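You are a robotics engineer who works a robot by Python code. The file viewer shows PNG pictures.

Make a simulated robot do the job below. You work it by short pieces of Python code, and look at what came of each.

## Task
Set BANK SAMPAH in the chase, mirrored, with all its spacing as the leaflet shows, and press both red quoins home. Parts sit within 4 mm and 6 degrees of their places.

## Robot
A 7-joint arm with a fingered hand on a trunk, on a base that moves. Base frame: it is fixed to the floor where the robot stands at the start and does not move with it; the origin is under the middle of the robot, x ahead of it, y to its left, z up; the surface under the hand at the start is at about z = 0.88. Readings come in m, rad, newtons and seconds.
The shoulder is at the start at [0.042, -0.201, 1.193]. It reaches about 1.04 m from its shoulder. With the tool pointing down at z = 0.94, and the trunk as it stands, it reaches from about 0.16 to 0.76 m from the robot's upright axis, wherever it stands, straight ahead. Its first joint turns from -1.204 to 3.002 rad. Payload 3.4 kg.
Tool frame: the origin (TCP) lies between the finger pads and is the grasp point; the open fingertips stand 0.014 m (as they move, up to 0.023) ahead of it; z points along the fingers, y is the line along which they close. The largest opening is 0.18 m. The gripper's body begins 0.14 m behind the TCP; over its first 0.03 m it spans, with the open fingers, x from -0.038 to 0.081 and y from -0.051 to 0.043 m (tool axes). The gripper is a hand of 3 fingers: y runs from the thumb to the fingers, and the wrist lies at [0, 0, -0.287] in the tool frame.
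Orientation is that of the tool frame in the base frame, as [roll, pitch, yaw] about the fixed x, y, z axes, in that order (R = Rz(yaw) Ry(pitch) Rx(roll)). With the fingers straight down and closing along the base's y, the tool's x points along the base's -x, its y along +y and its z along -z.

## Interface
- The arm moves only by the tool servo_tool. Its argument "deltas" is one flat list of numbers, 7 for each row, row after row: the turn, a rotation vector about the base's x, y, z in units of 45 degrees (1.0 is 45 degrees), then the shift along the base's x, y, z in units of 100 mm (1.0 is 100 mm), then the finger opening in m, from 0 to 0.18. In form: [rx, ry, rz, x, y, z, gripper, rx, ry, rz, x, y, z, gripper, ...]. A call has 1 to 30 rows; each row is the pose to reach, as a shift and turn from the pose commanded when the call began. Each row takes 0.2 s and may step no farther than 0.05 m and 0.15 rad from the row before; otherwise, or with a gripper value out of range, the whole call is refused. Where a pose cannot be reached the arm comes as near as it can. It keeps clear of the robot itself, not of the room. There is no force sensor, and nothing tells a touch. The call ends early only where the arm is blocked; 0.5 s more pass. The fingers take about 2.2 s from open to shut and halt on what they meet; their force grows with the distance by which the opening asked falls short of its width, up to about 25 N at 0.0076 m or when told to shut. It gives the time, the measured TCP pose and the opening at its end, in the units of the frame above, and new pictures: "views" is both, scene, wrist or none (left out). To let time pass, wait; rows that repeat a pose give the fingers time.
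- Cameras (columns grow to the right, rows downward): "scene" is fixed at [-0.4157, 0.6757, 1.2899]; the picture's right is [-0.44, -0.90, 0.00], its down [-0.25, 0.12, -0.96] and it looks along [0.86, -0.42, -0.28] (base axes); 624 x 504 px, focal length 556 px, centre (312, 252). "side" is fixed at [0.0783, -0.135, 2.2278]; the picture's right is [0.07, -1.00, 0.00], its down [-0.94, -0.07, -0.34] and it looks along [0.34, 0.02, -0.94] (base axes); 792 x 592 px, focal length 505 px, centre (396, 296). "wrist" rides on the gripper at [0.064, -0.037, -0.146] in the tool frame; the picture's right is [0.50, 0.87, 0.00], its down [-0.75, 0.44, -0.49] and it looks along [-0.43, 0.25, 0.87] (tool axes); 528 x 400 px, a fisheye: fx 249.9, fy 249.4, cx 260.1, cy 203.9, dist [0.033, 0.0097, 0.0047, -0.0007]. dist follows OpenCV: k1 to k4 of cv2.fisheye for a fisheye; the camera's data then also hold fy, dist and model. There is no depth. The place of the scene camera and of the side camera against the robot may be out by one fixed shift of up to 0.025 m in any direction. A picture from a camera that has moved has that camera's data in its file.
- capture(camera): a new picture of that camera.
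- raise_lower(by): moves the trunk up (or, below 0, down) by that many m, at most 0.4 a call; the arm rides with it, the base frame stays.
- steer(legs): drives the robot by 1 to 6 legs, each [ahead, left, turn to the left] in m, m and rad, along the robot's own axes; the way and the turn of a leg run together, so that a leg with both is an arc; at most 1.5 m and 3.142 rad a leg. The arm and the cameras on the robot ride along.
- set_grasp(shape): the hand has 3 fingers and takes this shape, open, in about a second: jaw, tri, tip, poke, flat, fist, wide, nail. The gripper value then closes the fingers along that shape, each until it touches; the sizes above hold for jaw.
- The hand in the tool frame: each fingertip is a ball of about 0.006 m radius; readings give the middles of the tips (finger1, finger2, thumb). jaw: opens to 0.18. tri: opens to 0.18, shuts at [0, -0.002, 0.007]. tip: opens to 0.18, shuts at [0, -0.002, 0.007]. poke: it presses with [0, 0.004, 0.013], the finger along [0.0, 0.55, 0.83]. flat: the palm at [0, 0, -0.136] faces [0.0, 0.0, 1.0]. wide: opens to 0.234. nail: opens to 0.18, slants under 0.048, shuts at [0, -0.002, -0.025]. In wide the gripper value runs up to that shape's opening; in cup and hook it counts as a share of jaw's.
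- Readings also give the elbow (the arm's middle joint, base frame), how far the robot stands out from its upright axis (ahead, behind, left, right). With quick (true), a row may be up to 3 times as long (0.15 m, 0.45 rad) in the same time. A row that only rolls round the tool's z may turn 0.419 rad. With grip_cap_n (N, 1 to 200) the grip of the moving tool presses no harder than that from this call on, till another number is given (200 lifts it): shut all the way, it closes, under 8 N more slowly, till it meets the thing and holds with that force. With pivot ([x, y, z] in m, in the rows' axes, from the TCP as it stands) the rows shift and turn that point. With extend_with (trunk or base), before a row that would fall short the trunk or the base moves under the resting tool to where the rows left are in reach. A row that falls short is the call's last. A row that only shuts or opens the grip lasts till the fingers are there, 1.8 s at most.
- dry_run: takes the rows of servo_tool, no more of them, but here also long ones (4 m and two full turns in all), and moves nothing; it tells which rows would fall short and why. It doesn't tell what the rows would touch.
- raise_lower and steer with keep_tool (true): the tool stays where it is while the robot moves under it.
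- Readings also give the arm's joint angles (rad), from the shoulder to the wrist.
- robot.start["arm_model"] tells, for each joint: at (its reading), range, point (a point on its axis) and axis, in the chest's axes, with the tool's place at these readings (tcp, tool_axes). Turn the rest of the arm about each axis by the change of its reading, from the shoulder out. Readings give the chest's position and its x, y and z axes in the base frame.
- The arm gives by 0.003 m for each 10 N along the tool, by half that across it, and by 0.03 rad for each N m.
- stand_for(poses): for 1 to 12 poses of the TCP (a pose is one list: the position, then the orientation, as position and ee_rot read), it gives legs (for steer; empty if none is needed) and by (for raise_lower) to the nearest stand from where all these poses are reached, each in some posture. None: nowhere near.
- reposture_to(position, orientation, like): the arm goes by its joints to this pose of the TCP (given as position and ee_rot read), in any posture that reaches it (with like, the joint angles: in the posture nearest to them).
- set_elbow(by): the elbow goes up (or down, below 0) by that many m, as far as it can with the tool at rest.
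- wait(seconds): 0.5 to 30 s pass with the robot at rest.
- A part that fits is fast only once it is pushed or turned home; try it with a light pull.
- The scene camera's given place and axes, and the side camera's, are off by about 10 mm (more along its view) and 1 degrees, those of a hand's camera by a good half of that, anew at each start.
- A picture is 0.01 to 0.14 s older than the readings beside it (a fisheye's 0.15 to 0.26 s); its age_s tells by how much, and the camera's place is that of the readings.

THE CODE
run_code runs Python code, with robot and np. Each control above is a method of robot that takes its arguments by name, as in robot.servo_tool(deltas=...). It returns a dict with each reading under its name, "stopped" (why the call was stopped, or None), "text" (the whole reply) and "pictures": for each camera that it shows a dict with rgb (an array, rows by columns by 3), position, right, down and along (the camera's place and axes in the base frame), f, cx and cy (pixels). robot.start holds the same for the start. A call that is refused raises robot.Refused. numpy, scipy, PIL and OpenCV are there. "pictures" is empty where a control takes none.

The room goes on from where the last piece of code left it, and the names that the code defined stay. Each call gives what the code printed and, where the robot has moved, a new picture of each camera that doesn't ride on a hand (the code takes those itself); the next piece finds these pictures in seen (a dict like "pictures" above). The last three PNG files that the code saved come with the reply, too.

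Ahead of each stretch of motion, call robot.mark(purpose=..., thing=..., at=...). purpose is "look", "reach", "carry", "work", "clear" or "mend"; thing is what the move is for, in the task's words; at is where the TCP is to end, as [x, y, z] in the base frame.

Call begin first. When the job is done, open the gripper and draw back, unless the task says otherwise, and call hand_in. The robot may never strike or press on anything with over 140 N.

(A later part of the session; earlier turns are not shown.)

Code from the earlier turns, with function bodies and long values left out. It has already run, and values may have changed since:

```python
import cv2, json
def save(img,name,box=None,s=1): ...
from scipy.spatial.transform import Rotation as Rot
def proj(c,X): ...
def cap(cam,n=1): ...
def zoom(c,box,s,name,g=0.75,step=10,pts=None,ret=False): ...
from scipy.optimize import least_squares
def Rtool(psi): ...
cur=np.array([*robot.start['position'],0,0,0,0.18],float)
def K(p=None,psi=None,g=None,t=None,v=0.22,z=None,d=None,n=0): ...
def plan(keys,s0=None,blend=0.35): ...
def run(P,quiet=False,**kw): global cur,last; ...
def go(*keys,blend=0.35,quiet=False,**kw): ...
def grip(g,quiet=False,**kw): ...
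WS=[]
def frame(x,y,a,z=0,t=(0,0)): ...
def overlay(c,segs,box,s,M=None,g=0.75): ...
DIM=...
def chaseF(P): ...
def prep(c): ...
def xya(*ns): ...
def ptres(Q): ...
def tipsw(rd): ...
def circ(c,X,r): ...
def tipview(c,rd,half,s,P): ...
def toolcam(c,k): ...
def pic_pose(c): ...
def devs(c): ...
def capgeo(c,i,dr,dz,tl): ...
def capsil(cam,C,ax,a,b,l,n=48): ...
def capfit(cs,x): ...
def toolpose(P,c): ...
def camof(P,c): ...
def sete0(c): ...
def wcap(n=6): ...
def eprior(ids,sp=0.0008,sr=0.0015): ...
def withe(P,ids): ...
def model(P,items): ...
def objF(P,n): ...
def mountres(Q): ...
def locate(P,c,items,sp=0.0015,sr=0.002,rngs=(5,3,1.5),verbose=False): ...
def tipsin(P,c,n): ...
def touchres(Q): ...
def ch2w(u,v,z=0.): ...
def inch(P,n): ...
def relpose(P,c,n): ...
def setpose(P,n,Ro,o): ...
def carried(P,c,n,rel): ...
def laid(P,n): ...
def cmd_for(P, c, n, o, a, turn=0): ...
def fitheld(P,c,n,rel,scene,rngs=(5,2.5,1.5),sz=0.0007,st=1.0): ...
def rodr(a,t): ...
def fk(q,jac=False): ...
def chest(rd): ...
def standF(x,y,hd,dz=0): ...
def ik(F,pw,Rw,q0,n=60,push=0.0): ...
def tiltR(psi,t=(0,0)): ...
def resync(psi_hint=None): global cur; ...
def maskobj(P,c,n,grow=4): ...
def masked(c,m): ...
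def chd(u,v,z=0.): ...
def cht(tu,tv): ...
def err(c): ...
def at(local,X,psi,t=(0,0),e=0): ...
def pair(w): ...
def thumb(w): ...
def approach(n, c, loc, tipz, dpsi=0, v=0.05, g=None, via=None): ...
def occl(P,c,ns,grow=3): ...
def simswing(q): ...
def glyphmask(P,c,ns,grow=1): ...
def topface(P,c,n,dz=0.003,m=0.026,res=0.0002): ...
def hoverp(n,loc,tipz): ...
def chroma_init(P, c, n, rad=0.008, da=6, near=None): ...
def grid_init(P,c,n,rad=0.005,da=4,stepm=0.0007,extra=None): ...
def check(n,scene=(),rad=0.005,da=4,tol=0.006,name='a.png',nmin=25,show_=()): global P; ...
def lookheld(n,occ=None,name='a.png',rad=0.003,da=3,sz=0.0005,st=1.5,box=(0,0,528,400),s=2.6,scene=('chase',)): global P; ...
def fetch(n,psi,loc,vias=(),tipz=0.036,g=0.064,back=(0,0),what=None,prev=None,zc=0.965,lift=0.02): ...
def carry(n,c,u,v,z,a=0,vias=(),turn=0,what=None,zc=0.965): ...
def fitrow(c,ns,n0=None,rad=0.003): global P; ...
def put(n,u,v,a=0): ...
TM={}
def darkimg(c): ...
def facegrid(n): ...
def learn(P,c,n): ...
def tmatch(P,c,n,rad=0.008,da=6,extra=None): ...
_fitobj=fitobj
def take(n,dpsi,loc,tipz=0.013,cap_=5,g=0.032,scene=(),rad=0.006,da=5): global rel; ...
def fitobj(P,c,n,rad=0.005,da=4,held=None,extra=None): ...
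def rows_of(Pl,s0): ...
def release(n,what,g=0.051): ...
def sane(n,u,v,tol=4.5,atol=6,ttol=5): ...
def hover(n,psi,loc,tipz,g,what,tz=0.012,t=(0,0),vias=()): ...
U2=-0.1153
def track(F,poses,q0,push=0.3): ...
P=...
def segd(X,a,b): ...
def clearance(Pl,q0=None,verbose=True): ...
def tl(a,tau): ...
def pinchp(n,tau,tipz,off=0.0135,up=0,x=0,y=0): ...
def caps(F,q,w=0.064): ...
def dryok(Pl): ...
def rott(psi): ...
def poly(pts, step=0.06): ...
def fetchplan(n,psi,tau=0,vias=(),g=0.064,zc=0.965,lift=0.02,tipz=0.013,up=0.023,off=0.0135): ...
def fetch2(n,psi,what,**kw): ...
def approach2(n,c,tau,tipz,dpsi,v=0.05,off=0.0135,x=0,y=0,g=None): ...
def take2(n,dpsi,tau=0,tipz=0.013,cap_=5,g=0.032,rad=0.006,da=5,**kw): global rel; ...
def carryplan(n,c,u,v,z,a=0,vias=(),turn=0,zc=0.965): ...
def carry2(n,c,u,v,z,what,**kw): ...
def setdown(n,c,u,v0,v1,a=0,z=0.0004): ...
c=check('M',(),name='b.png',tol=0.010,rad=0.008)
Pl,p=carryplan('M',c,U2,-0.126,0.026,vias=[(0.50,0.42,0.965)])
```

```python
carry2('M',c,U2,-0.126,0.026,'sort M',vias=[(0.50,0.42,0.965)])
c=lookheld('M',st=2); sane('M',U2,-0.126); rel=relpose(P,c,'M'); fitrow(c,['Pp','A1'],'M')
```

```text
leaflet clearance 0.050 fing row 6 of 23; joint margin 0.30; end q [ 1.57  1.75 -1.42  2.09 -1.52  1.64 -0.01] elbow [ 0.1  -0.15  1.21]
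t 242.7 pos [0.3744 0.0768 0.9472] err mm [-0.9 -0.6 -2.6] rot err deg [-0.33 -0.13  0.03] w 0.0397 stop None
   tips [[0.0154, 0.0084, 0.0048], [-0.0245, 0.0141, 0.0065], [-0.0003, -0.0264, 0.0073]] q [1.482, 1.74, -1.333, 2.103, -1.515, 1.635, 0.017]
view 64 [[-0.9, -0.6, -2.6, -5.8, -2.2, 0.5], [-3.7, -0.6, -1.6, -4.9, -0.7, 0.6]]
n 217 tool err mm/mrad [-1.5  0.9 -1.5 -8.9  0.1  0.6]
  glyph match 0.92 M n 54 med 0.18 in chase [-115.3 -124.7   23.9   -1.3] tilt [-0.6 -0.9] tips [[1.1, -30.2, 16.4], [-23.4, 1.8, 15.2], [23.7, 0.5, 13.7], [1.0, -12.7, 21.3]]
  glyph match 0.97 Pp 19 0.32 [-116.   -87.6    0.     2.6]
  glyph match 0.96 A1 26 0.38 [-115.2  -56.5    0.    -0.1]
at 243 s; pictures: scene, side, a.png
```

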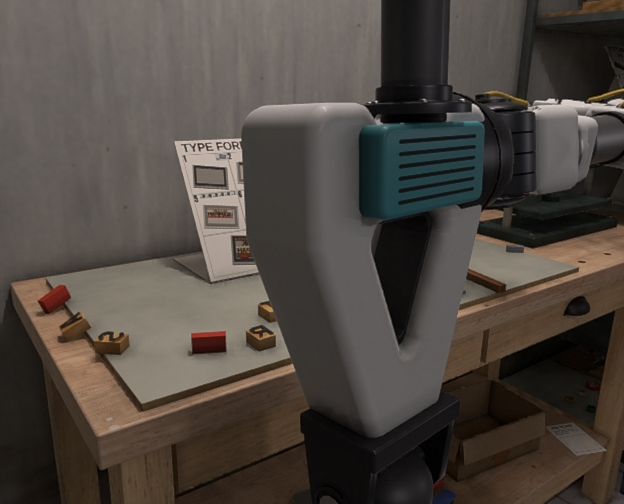

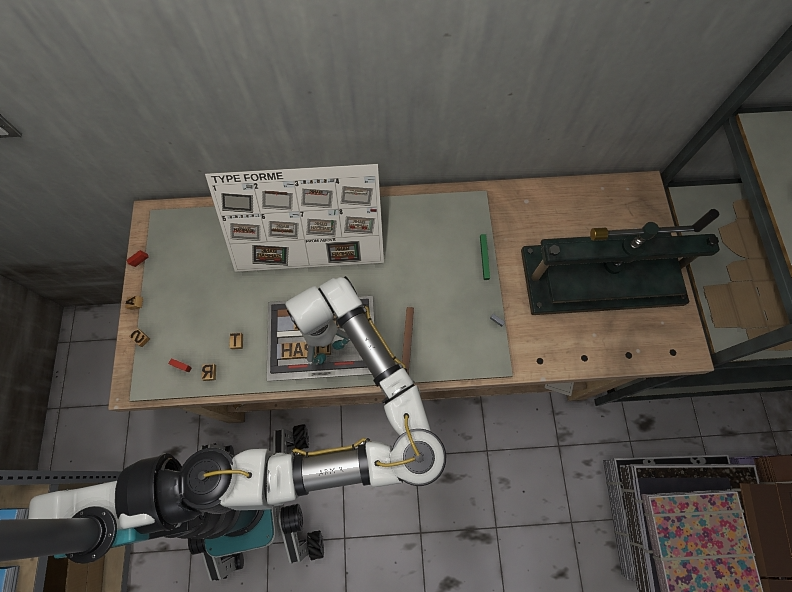

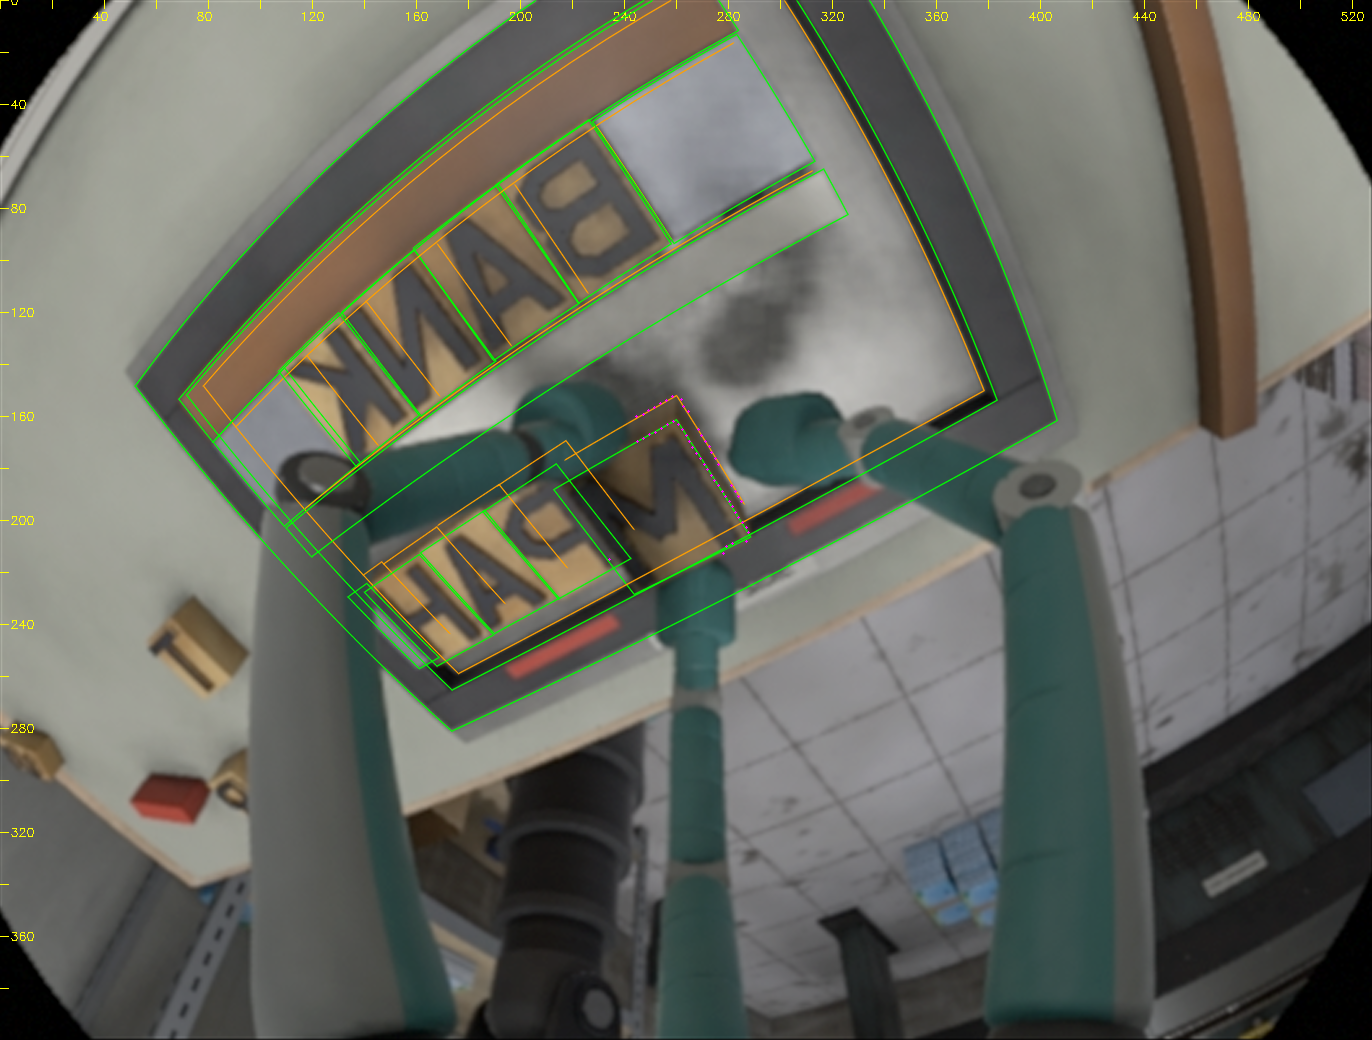

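```python
setdown('M',c,U2,-0.1258,-0.1165,z=0.0004)
c=lookheld('M',st=2); fitrow(c,['Pp','A1'],'M')
```

```text
t 244.3 pos [0.3756 0.0828 0.9253] err mm [ 1.1 -2.8 -1. ] rot err deg [-0.27 -0.02 -0.22] w 0.0397 stop None
   tips [[0.0154, 0.0084, 0.0048], [-0.0231, 0.0154, 0.0069], [0.0002, -0.0268, 0.0074]] q [1.445, 1.726, -1.36, 2.114, -1.545, 1.581, 0.023]
view 65 [[1.1, -2.8, -1.0, -4.8, -0.3, -3.8], [-1.2, -2.2, 0.3, -5.5, -1.1, -2.7]]
n 223 tool err mm/mrad [ 0.5 -1.7  0.3 -8.9  1.6 -4.1]
  glyph match 0.92 M n 50 med 0.12 in chase [-113.3 -119.3    2.2   -0.1] tilt [-0.4 -1.5] tips [[0.9, -30.2, 16.4], [-24.0, -0.1, 15.1], [24.1, 0.2, 13.3], [0.8, -12.7, 21.3]]
  glyph match 0.96 Pp 31 0.29 [-116.1  -87.2    0.     0.9]
  glyph match 0.96 A1 57 0.3 [-115.1  -56.6    0.     0.2]
at 244 s; pictures: scene, side, a.png
```

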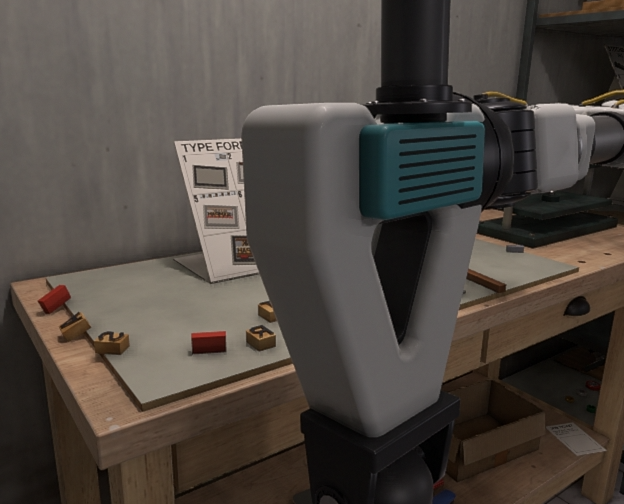

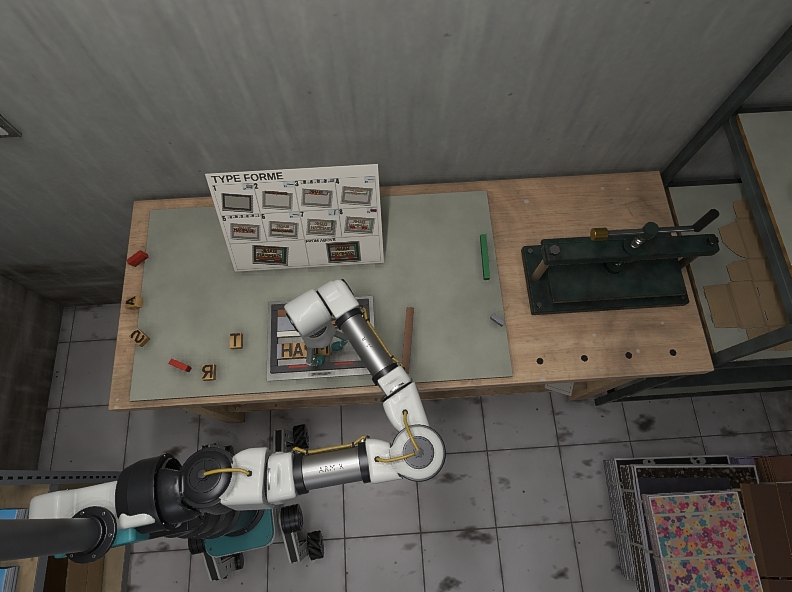

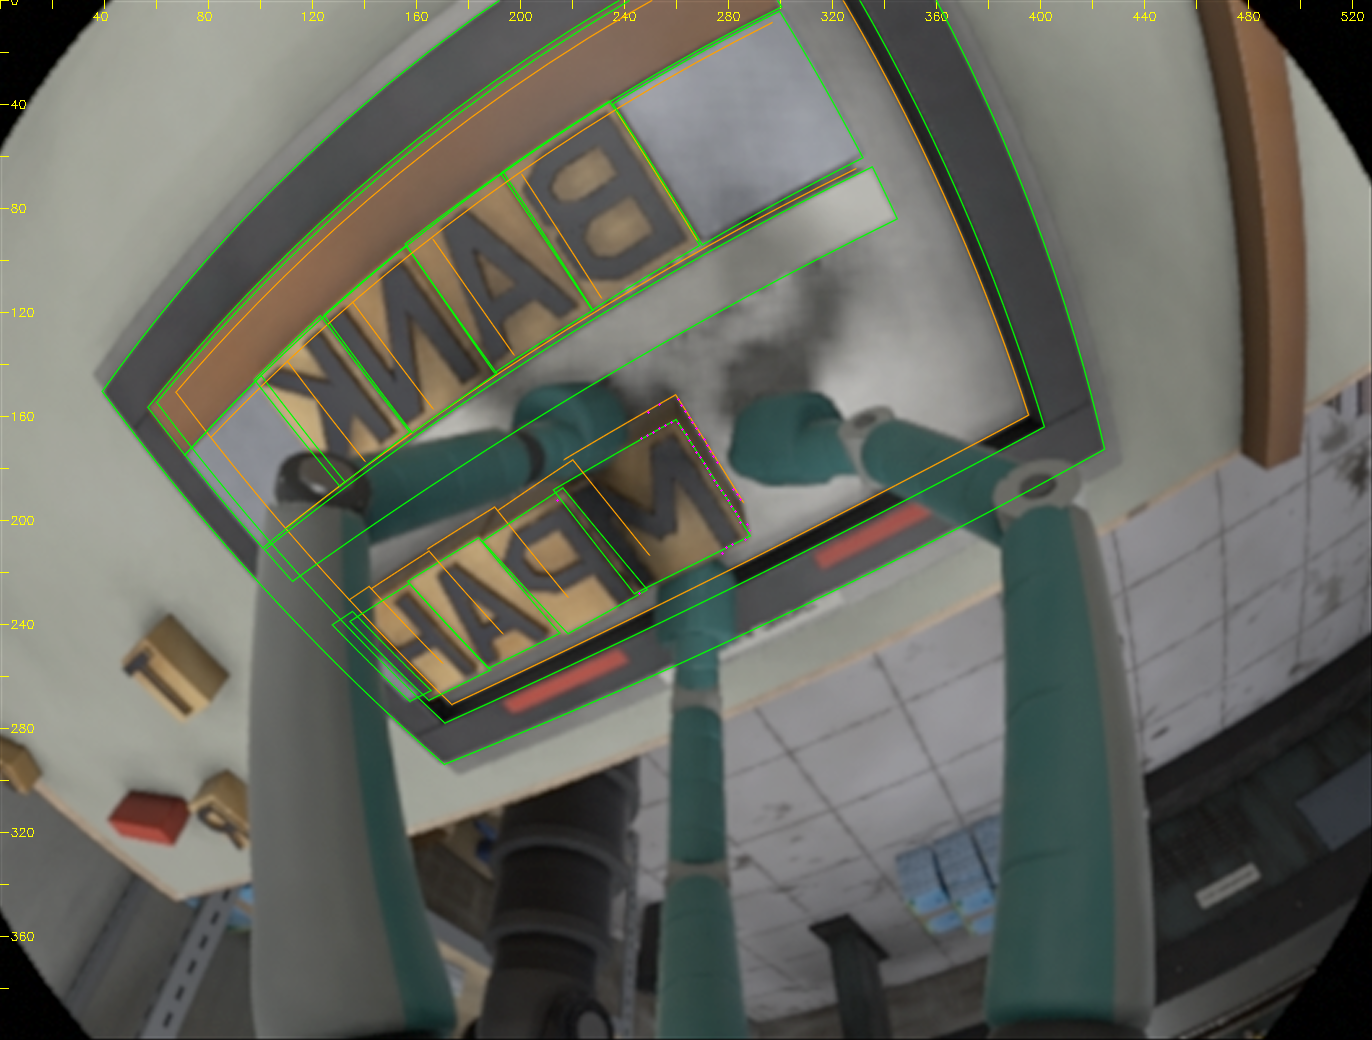

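```python
P['wM']=0.036; P['tw']=0.012
Ro,o=objF(P,'M'); P['Mx']-=Ro[0,1]*0.001; P['My']-=Ro[1,1]*0.001; TM.pop('M'); learn(P,c,'M'); cM=c
sc=cap('scene',8); sd=cap('side',8)
X0=np.array([0.46,0.625,0.90])
tiles=[]
for cc,r_ in ((sc,24),(sd,16),(WS[15],30),(WS[14],30),(WS[49],30),(WS[54],30)):
    if 'id' in cc: P=withe(P,[cc['id']])
    uv=np.round(proj(camof(P,cc),X0)).astype(int); print(uv)
    tiles.append(zoom(cc,(uv[0]-r_,uv[1]-r_,uv[0]+r_,uv[1]+r_),480/(2*r_),None,step=5,ret=True)[:480,:480])
save(np.vstack([np.hstack(tiles[:3]),np.hstack(tiles[3:])]),'a.png')
```

```text
[ 81 327]
[137 304]
[370 270]
[203 184]
[44 67]
[ 44 307]
at 244 s; pictures: a.png
```

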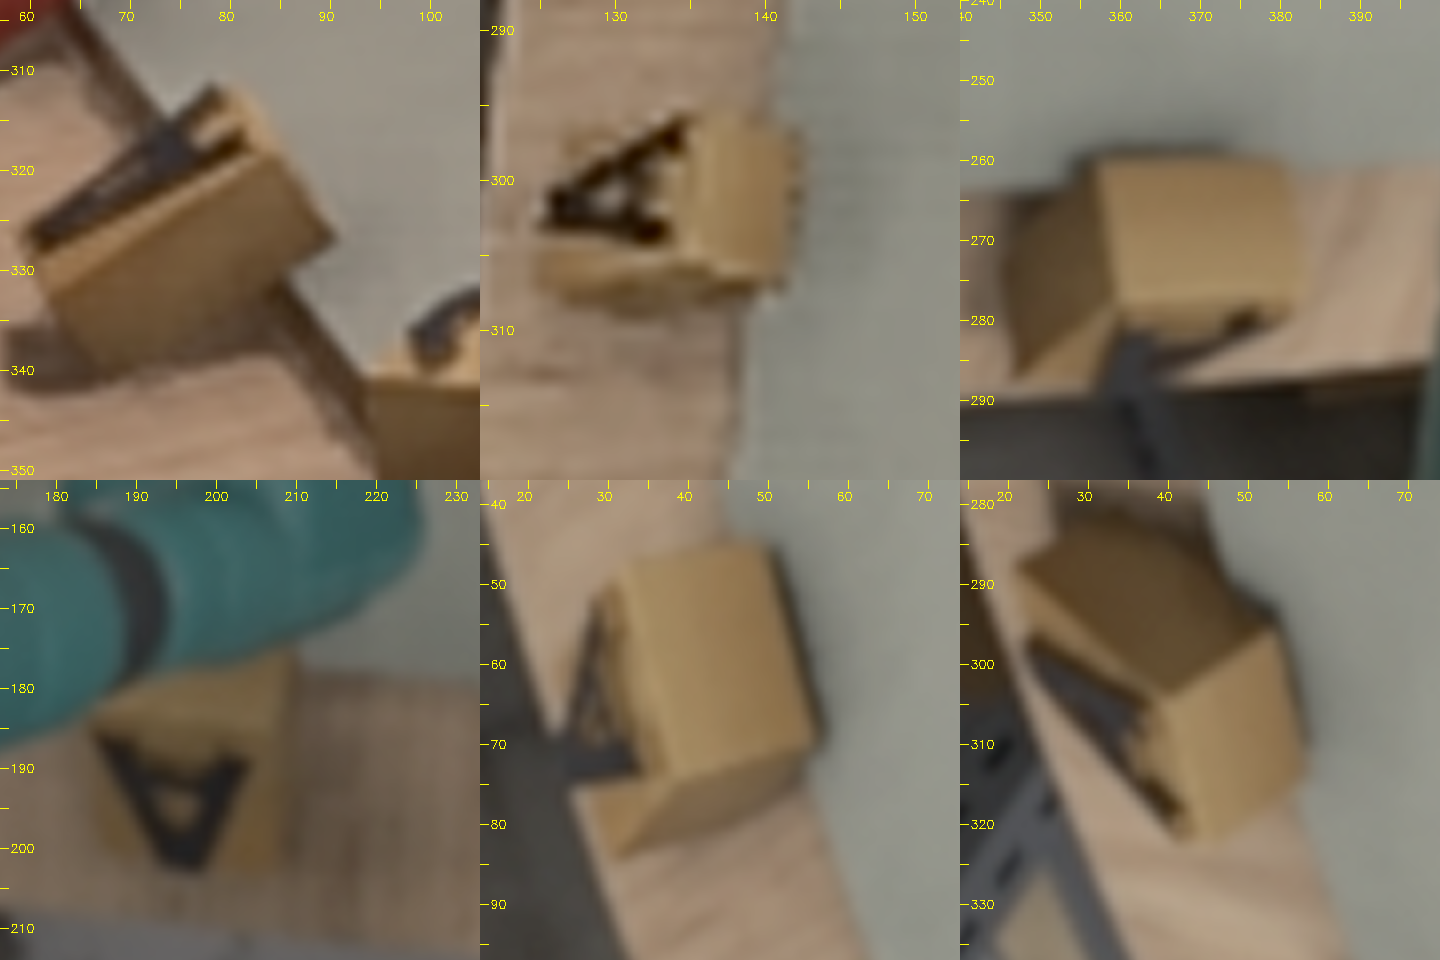

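```python
DIM['A3']=('sa','wA3','sh'); P['wA3']=0.0299
obs=[(sc,[((-1,1,1),(84.5,318.5)),((-1,1,0),(90.5,326.8)),((1,1,1),(61.5,332)),((1,1,0),(67.5,340.5)),((-1,-1,1),(80.5,312))]),
(WS[49],[((-1,-1,1),(31,47)),((-1,-1,0),(50,44.5)),((-1,1,0),(56.3,69)),((-1,1,1),(38.5,74.5)),((1,1,1),(31,84.5))]),
(WS[54],[((-1,-1,1),(40.7,304)),((-1,-1,0),(53.5,295)),((-1,1,0),(57.5,312)),((-1,1,1),(45,322)),((1,-1,1),(21,288))]),
(WS[15],[((-1,-1,1),(359.5,277.5)),((-1,-1,0),(357,260)),((-1,1,0),(380,260)),((-1,1,1),(383,277)),((1,-1,1),(347,287))])]
def res(x):
    R,o=frame(x[0],x[1],x[3],x[2],x[4:6]); r=[]
    for j,(cc,L) in enumerate(obs):
        cam=camof(P,cc); X=np.array([[s[0]*0.02,s[1]*0.015,s[2]*P['sh']] for s,_ in L])@R.T+o
        r+=list((proj(cam,X)+x[6+2*j:8+2*j]-np.array([u for _,u in L])).ravel()/0.6)
    return np.r_[r,x[6:]/1.5]
s=least_squares(res,np.r_[0.46,0.625,0.89,95,-30,0,np.zeros(8)],x_scale=[.001]*3+[1]*11); print(np.round(s.x,4),np.round(s.fun,1))
for k,v in zip(('x','y','z','a_','t0','t1'),s.x): P['A3'+k]=v
R,o=objF(P,'A3'); print(np.round(np.array([[sx*.02,sy*.015,0] for sx in(-1,1) for sy in(-1,1)])@R.T+o,4)); print(np.round(R,3))
tiles=[]
for cc,r_ in ((sc,24),(sd,16),(WS[15],30),(WS[14],30),(WS[49],30),(WS[54],30)):
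    uv=np.round(proj(camof(P,cc),X0)).astype(int)
    tiles.append(overlay(camof(P,cc),model(P,['A3'])[0],(uv[0]-r_,uv[1]-r_,uv[0]+r_,uv[1]+r_),480/(2*r_))[:480,:480])
save(np.vstack([np.hstack(tiles[:3]),np.hstack(tiles[3:])]),'a.png')
```

```text
[  0.4653   0.6302   0.8886  94.5949 -25.1521  -2.4136  -0.4374  -2.0538  -0.5864  -0.6343   1.6209  -0.165    0.1313   0.3269] [-0.2 -1.2  0.7 -0.  -0.9  1.1  0.6  1.9 -0.  -1.3  1.7  0.1 -1.6 -1.1 -0.5  1.3  1.5 -0.7 -0.9  0.5 -1.1 -0.5 -0.2 -0.3  0.7  2.6  1.2  1.1 -1.  -2.8 -0.2
 -0.9 -0.4  0.7  0.8  0.1  1.  -1.5 -1.3  1.5 -0.3 -1.4 -0.4 -0.4  1.1 -0.1  0.1  0.2]
[[0.4817 0.6134 0.8973]
 [0.4518 0.611  0.8971]
 [0.4788 0.6495 0.8802]
 [0.4489 0.647  0.88  ]]
[[-0.071 -0.997 -0.041]
 [ 0.902 -0.082  0.425]
 [-0.427 -0.007  0.904]]
at 244 s; pictures: a.png
```

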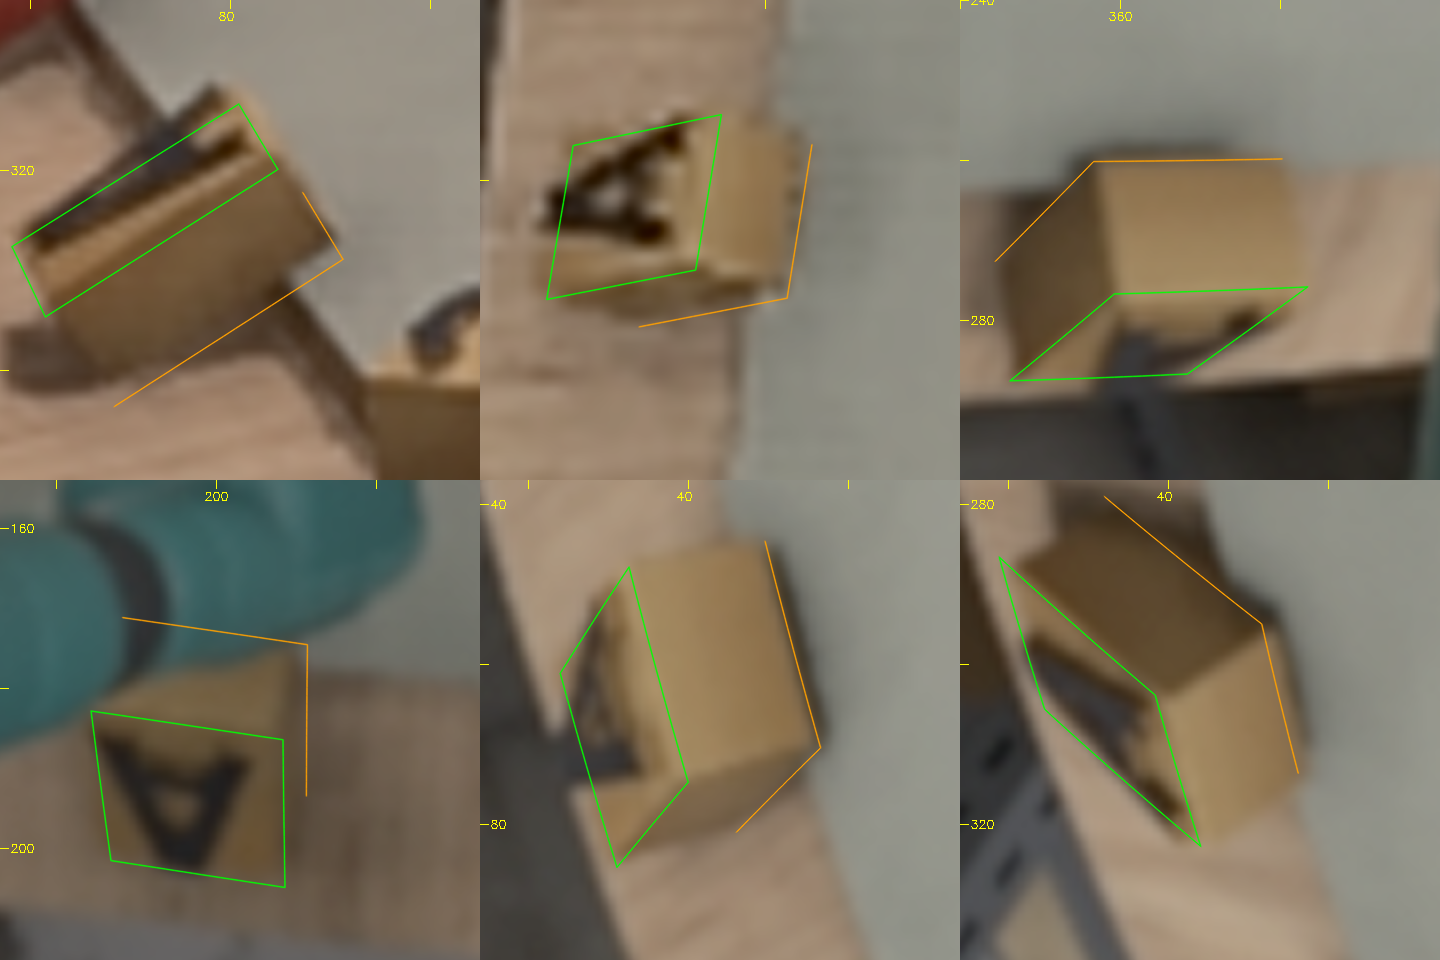

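```python
P['A3z']+=0.0012
def dec(Rw,hint):
    zax=-Rw[:,2]; ax=np.cross([0,0,1.],zax); t=ax/max(np.linalg.norm(ax),1e-9)*np.arccos(np.clip(zax[2],-1,1))
    Y=Rot.from_rotvec(t).as_matrix().T@Rw; ps=np.degrees(np.arctan2(-Y[0,1],Y[1,1]))
    return (ps-hint+180)%360-180+hint,np.degrees(t[:2])
def graspose(n,dpsi,tau,X,hint,off=0.0135,pitch=0):
    # X: pinch point in the object's frame; hand leans by tau to the object's left
    Ro,o=objF(P,n); Rt=Rot.from_euler('xy',[-tau,pitch],degrees=True).as_matrix()
    p=o+Ro@(np.array(X)+Rt@[0,-off,0.0074]); psi,t=dec(Ro@Rt@Rtool(dpsi),hint); return p,psi,t
def fetchplan3(p,psi,t1,pre,vias=(),g=0.064,zc=0.965,lift=0.02,v=0.1):
    t0=cur[4:6].copy(); ps0=cur[3]; ks=[K(d=(0,0,lift),v=0.09),K(z=zc,v=0.15)] if lift else []
    pts,fr=poly([[cur[0],cur[1],zc]]+list(vias)+[pre])
    ks+=[K(v_,ps0+(psi-ps0)*f,g=g,t=t0+(t1-t0)*f) for v_,f in zip(pts,fr)]+[K(p,v=v)]
    return plan(ks)
Ro,o=objF(P,'A3')
for k in (0,120,240):
    p,psi,t=graspose('A3',k,0,[0,0,0.015],95+k); Pl=fetchplan3(p,psi,t,p+Ro[:,2]*0.06,g=0.058); print(k,np.round(p,3),round(psi,1),np.round(t,1)); clearance(Pl)
p,psi,t=graspose('A3',120,0,[0,0,0.015],215); Pl=fetchplan3(p,psi,t,p+Ro[:,2]*0.06,g=0.058); dryok(Pl); print(np.round(Pl[:,:3],3)[-8:])
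```

```text
0 [0.478 0.641 0.91 ] 94.6 [-25.2  -2.4]
leaflet clearance 0.118 fing row 9 of 21; joint margin 0.00; end q [ 1.6  -0.19 -1.57  0.72 -1.81  1.94  1.07] elbow [0.36 0.42 1.19]
120 [0.478 0.641 0.91 ] 214.6 [-25.2  -2.4]
leaflet clearance 0.120 fing row 10 of 21; joint margin 0.00; end q [ 1.61 -0.19 -1.58  0.72 -1.8   1.94 -1.03] elbow [0.36 0.42 1.19]
240 [0.478 0.641 0.91 ] 334.6 [-25.2  -2.4]
leaflet clearance 0.118 fing row 15 of 34; joint margin 0.00; end q [ 1.69 -0.2  -1.79  0.72 -1.57  1.85 -3.  ] elbow [0.36 0.42 1.22]
[[0.454 0.543 0.965]
 [0.461 0.585 0.965]
 [0.468 0.626 0.964]
 [0.474 0.655 0.96 ]
 [0.476 0.658 0.946]
 [0.477 0.65  0.929]
 [0.478 0.643 0.915]
 [0.478 0.641 0.91 ]]
at 244 s; pictures: scene, side
```

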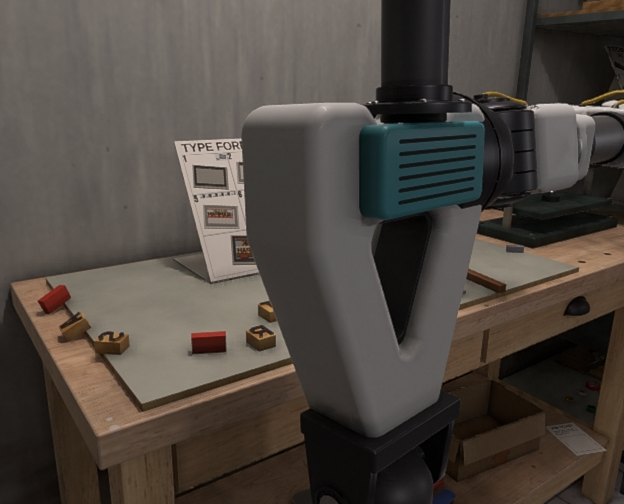

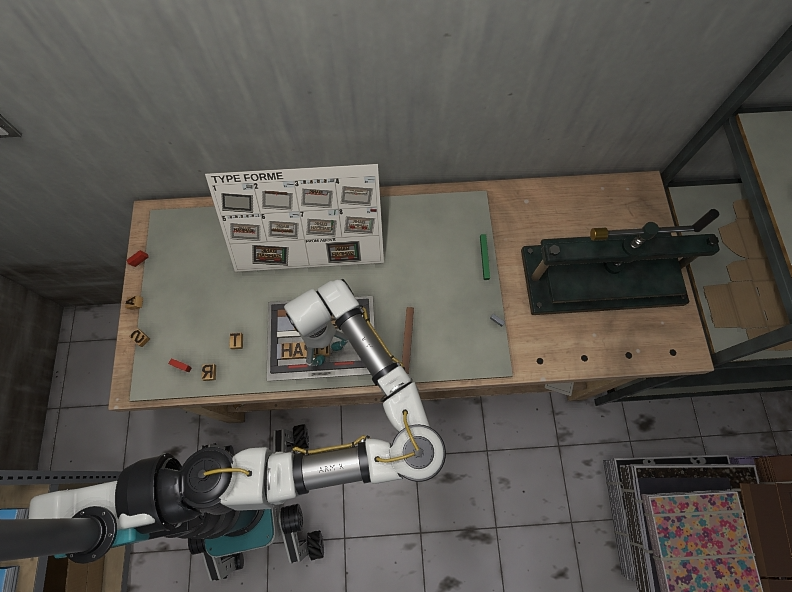

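```python
release('M','sort M')
pg,psi,t=graspose('A3',120,0,[0,0,0.015],215); ph=pg+Ro[:,2]*0.024
Pl=fetchplan3(ph,psi,t,pg+Ro[:,2]*0.05,g=0.060,vias=[(0.45,0.56,0.965)]); dryok(Pl)
robot.mark(purpose='reach',thing='sort A',at=pg.tolist()); run(Pl)
c=wcap(); P=withe(P,[c['id']])
save(overlay(camof(P,c),model(P,['A3'])[0],(120,60,420,310),3.6),'a.png'); save(c['rgb'],'b.png',s=2.4)
```

```text
t 250.6 pos [0.4774 0.6515 0.9329] err mm [0.5 0.5 1. ] rot err deg [0.03 0.21 0.19] w 0.0593 stop None
   tips [[0.0306, 0.0178, 0.0066], [-0.0304, 0.0176, 0.0069], [0.0, -0.0365, 0.0063]] q [1.731, -0.229, -1.85, 0.693, -1.489, 1.843, -1.028]
view 66 [[0.5, 0.5, 1.0, 0.6, 3.7, 3.3], [-1.1, -0.7, 0.9, 0.2, 4.3, 1.7]]
at 251 s; pictures: scene, side, a.png, b.png
```

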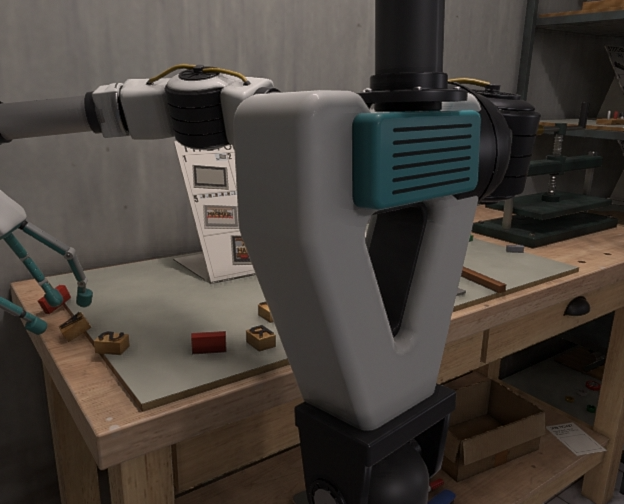

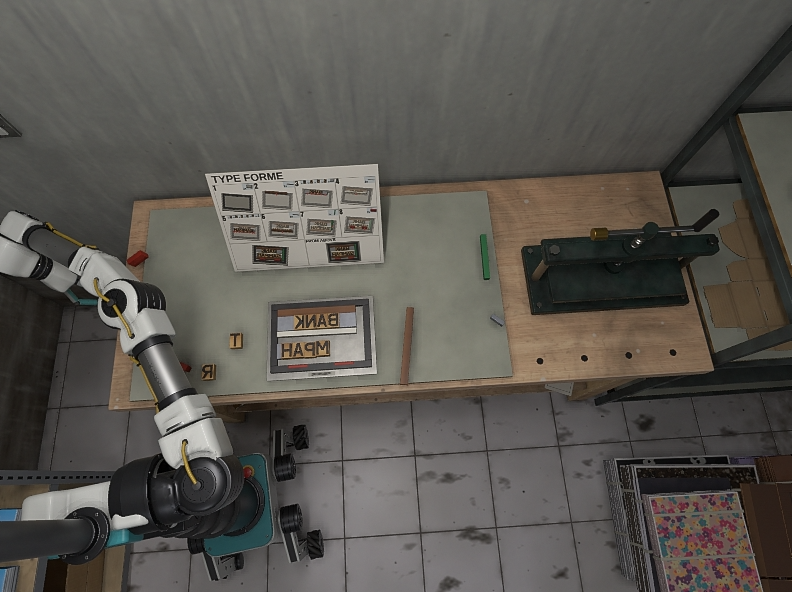

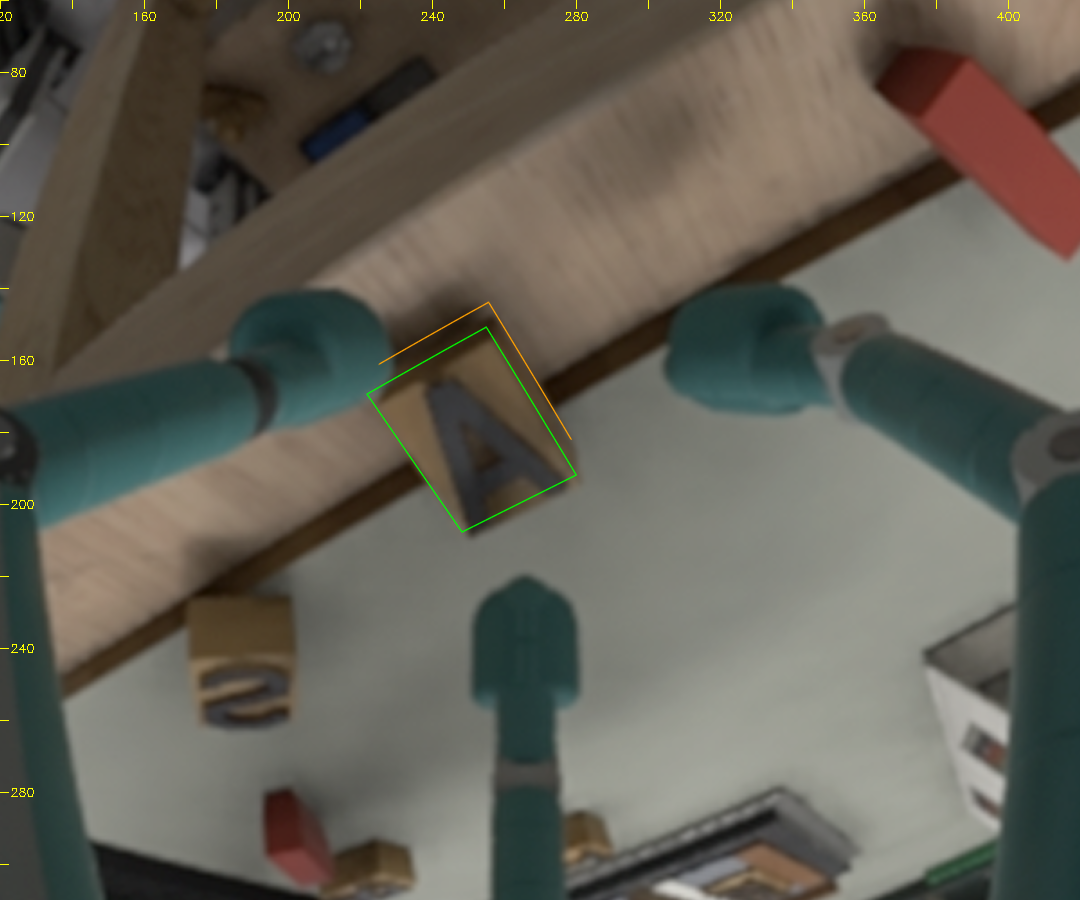

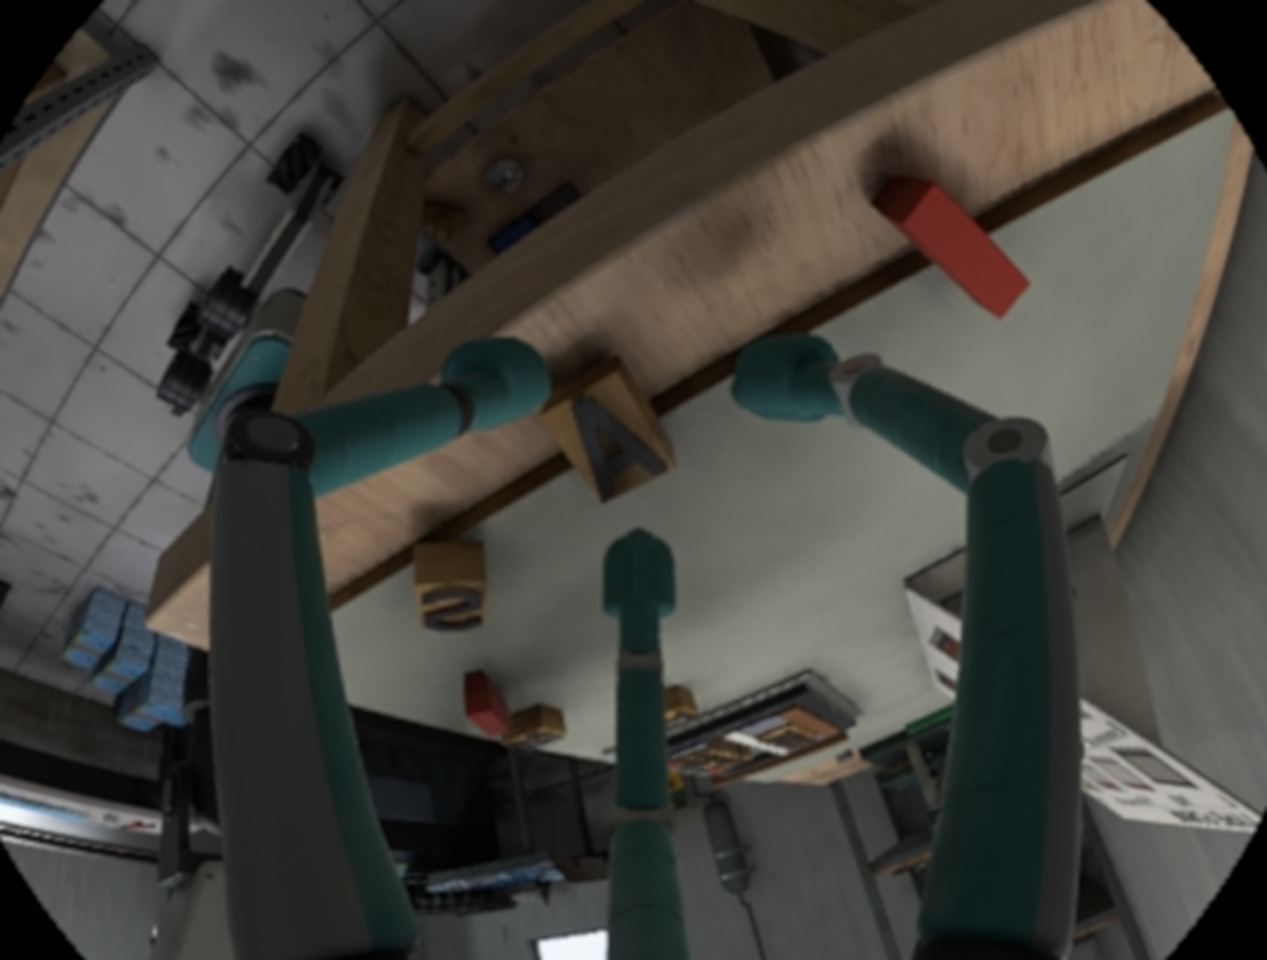

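```python
Q,M,med=_fitobj(P,c,'A3',0.004,4,held=(0.0007,1.5))
print(len(M),med,[round(float(Q['A3'+k]),4) for k in ('x','y','z','a_','t0','t1')],tipsin(Q,c,'A3').tolist())
R,o=objF(Q,'A3'); print(np.round(np.array([[sx*.02,sy*.015,0] for sx in(-1,1) for sy in(-1,1)])@R.T+o,4))
save(overlay(camof(Q,c),model(Q,['A3'])[0],(190,110,320,240),7,M),'a.png')
sc=cap('scene',8); cam=camof(Q,sc); Rt,pt=toolpose(Q,c); T=np.array(c['rd']['fingertips'])@Rt.T+pt
im=overlay(cam,model(Q,['A3','S'])[0],(10,270,140,370),9)
for x in T:
    uv=(proj(cam,x)-[10,270])*9; cv2.circle(im,tuple(int(v) for v in uv),int(9*556*0.006/((x-cam['position'])@cam['along'])),(255,0,255),1)
save(im,'b.png')
```

```text
77 0.13843422492509846 [0.4653, 0.6256, 0.8891, 95.3563, -25.2279, -3.5281] [[3.0, -49.6, 42.2], [-27.1, 3.5, 42.9], [35.0, 3.9, 43.8], [3.3, -14.3, 49.6]]
[[0.4818 0.6091 0.898 ]
 [0.4519 0.6061 0.8974]
 [0.4786 0.645  0.8808]
 [0.4487 0.6421 0.8802]]
at 251 s; pictures: a.png, b.png
```

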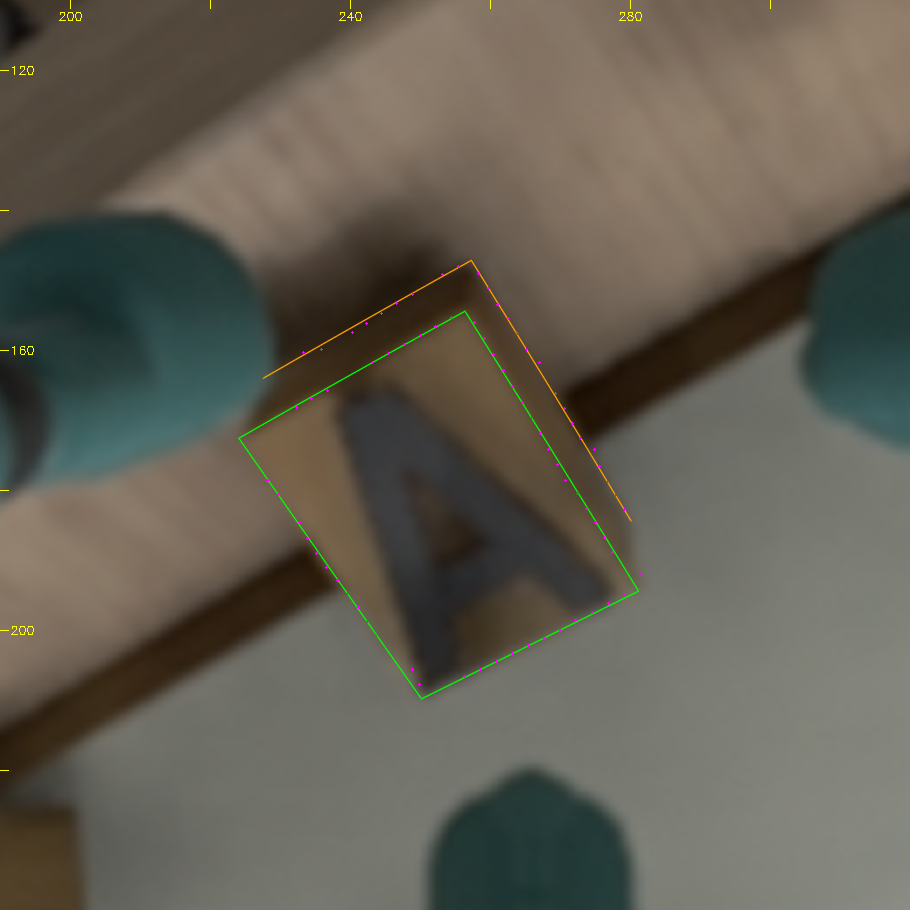

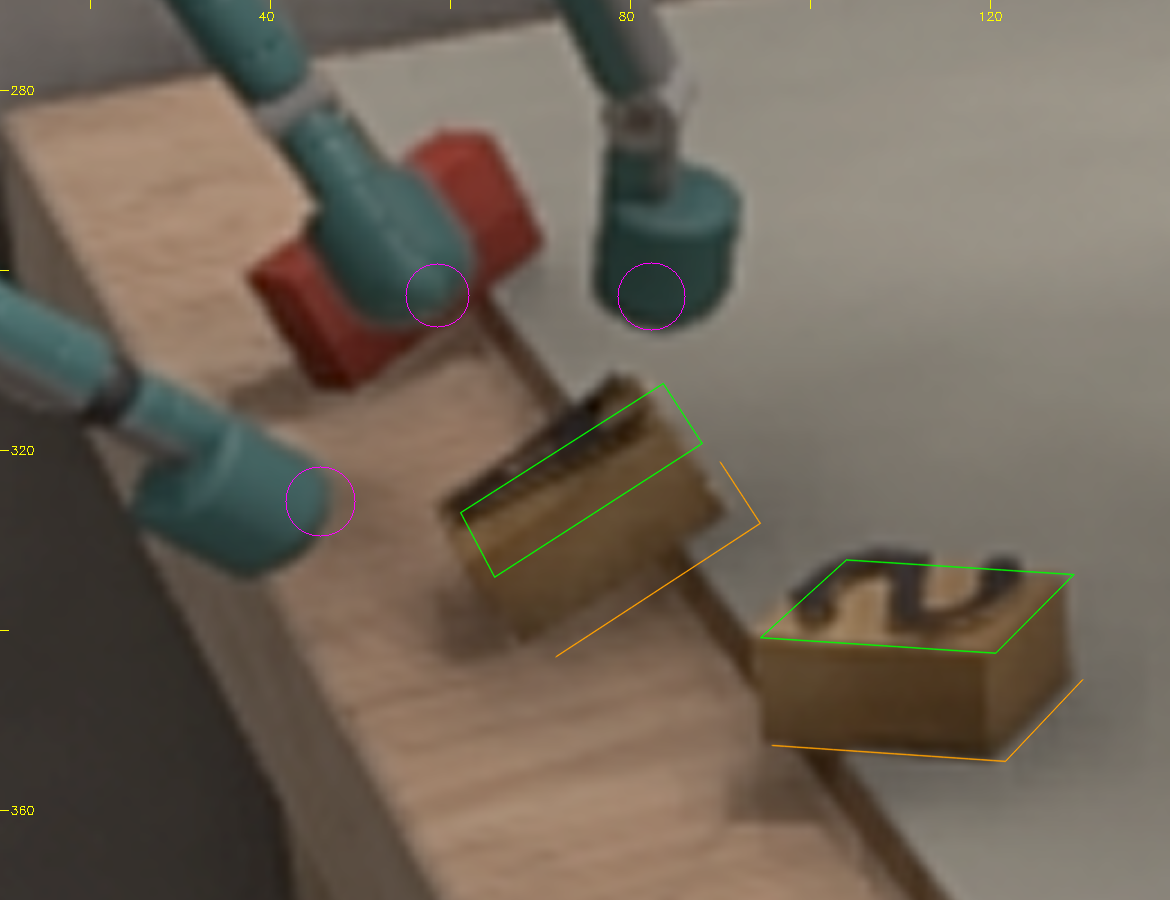

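```python
P=Q; R,o=objF(P,'A3'); cam=camof(P,c); d=(o+R[:,2]*0.019-cam['position']); d/=np.linalg.norm(d); o2=o-d*0.0022
P['A3x'],P['A3y'],P['A3z']=o2; learn(P,c,'A3')
pg,psi,t=graspose('A3',120,0,[-0.0005,0,0.0145],215); pg=pg-err(c); print(pg,psi,t,cur)
mid=pg+R[:,2]*0.012
go(K(mid,psi,t=t,g=0.058,v=0.05),K(pg,v=0.04),blend=0.25)
grip(0.032,grip_cap_n=5)
c=wcap(); P=withe(P,[c['id']])
Q,M,med=fitobj(P,c,'A3',0.006,5,held=(0.0007,2)); print(len(M),med,[round(float(Q['A3'+k]),4) for k in ('x','y','z','a_','t0','t1')],tipsin(Q,c,'A3').tolist())
save(overlay(camof(Q,c),model(Q,['A3'])[0],(120,60,420,310),3.6,M),'a.png')
sc=cap('scene',8); zoom(sc,(10,270,140,370),9,'b.png')
```

```text
[0.4784 0.6374 0.91  ] 215.35634852994394 [-25.2279  -3.5281] [  0.4769   0.651    0.9319 214.5949 -25.1521  -2.4136   0.06  ]
t 252.0 pos [0.4774 0.6385 0.9096] err mm [-1.   1.1 -0.4] rot err deg [ 0.05 -0.12  0.14] w 0.0582 stop None
   tips [[0.0306, 0.0178, 0.0066], [-0.0304, 0.0176, 0.0069], [0.0, -0.0365, 0.0063]] q [1.712, -0.178, -1.864, 0.794, -1.51, 1.799, -0.984]
t 253.2 pos [0.4774 0.6385 0.9096] err mm [-1.   1.1 -0.4] rot err deg [ 0.14 -0.06  0.12] w 0.0385 stop None
   tips [[0.0136, 0.0079, 0.0042], [-0.0217, 0.0174, 0.0072], [0.0001, -0.0261, 0.0066]] q [1.71, -0.178, -1.864, 0.796, -1.51, 1.799, -0.984]
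view 67 [[-1.0, 1.1, -0.4, 2.5, -1.0, 2.1], [-1.5, -0.6, -1.2, 3.4, -0.5, 2.4]]
  glyph match 0.96 57 0.2513002222470166 [0.4691, 0.6252, 0.8906, 98.8281, -24.8928, -4.139] [[0.9, -25.6, 17.6], [-23.5, 1.7, 14.9], [25.2, 1.8, 15.4], [1.9, -10.0, 22.0]]
at 253 s; pictures: scene, side, a.png, b.png
```

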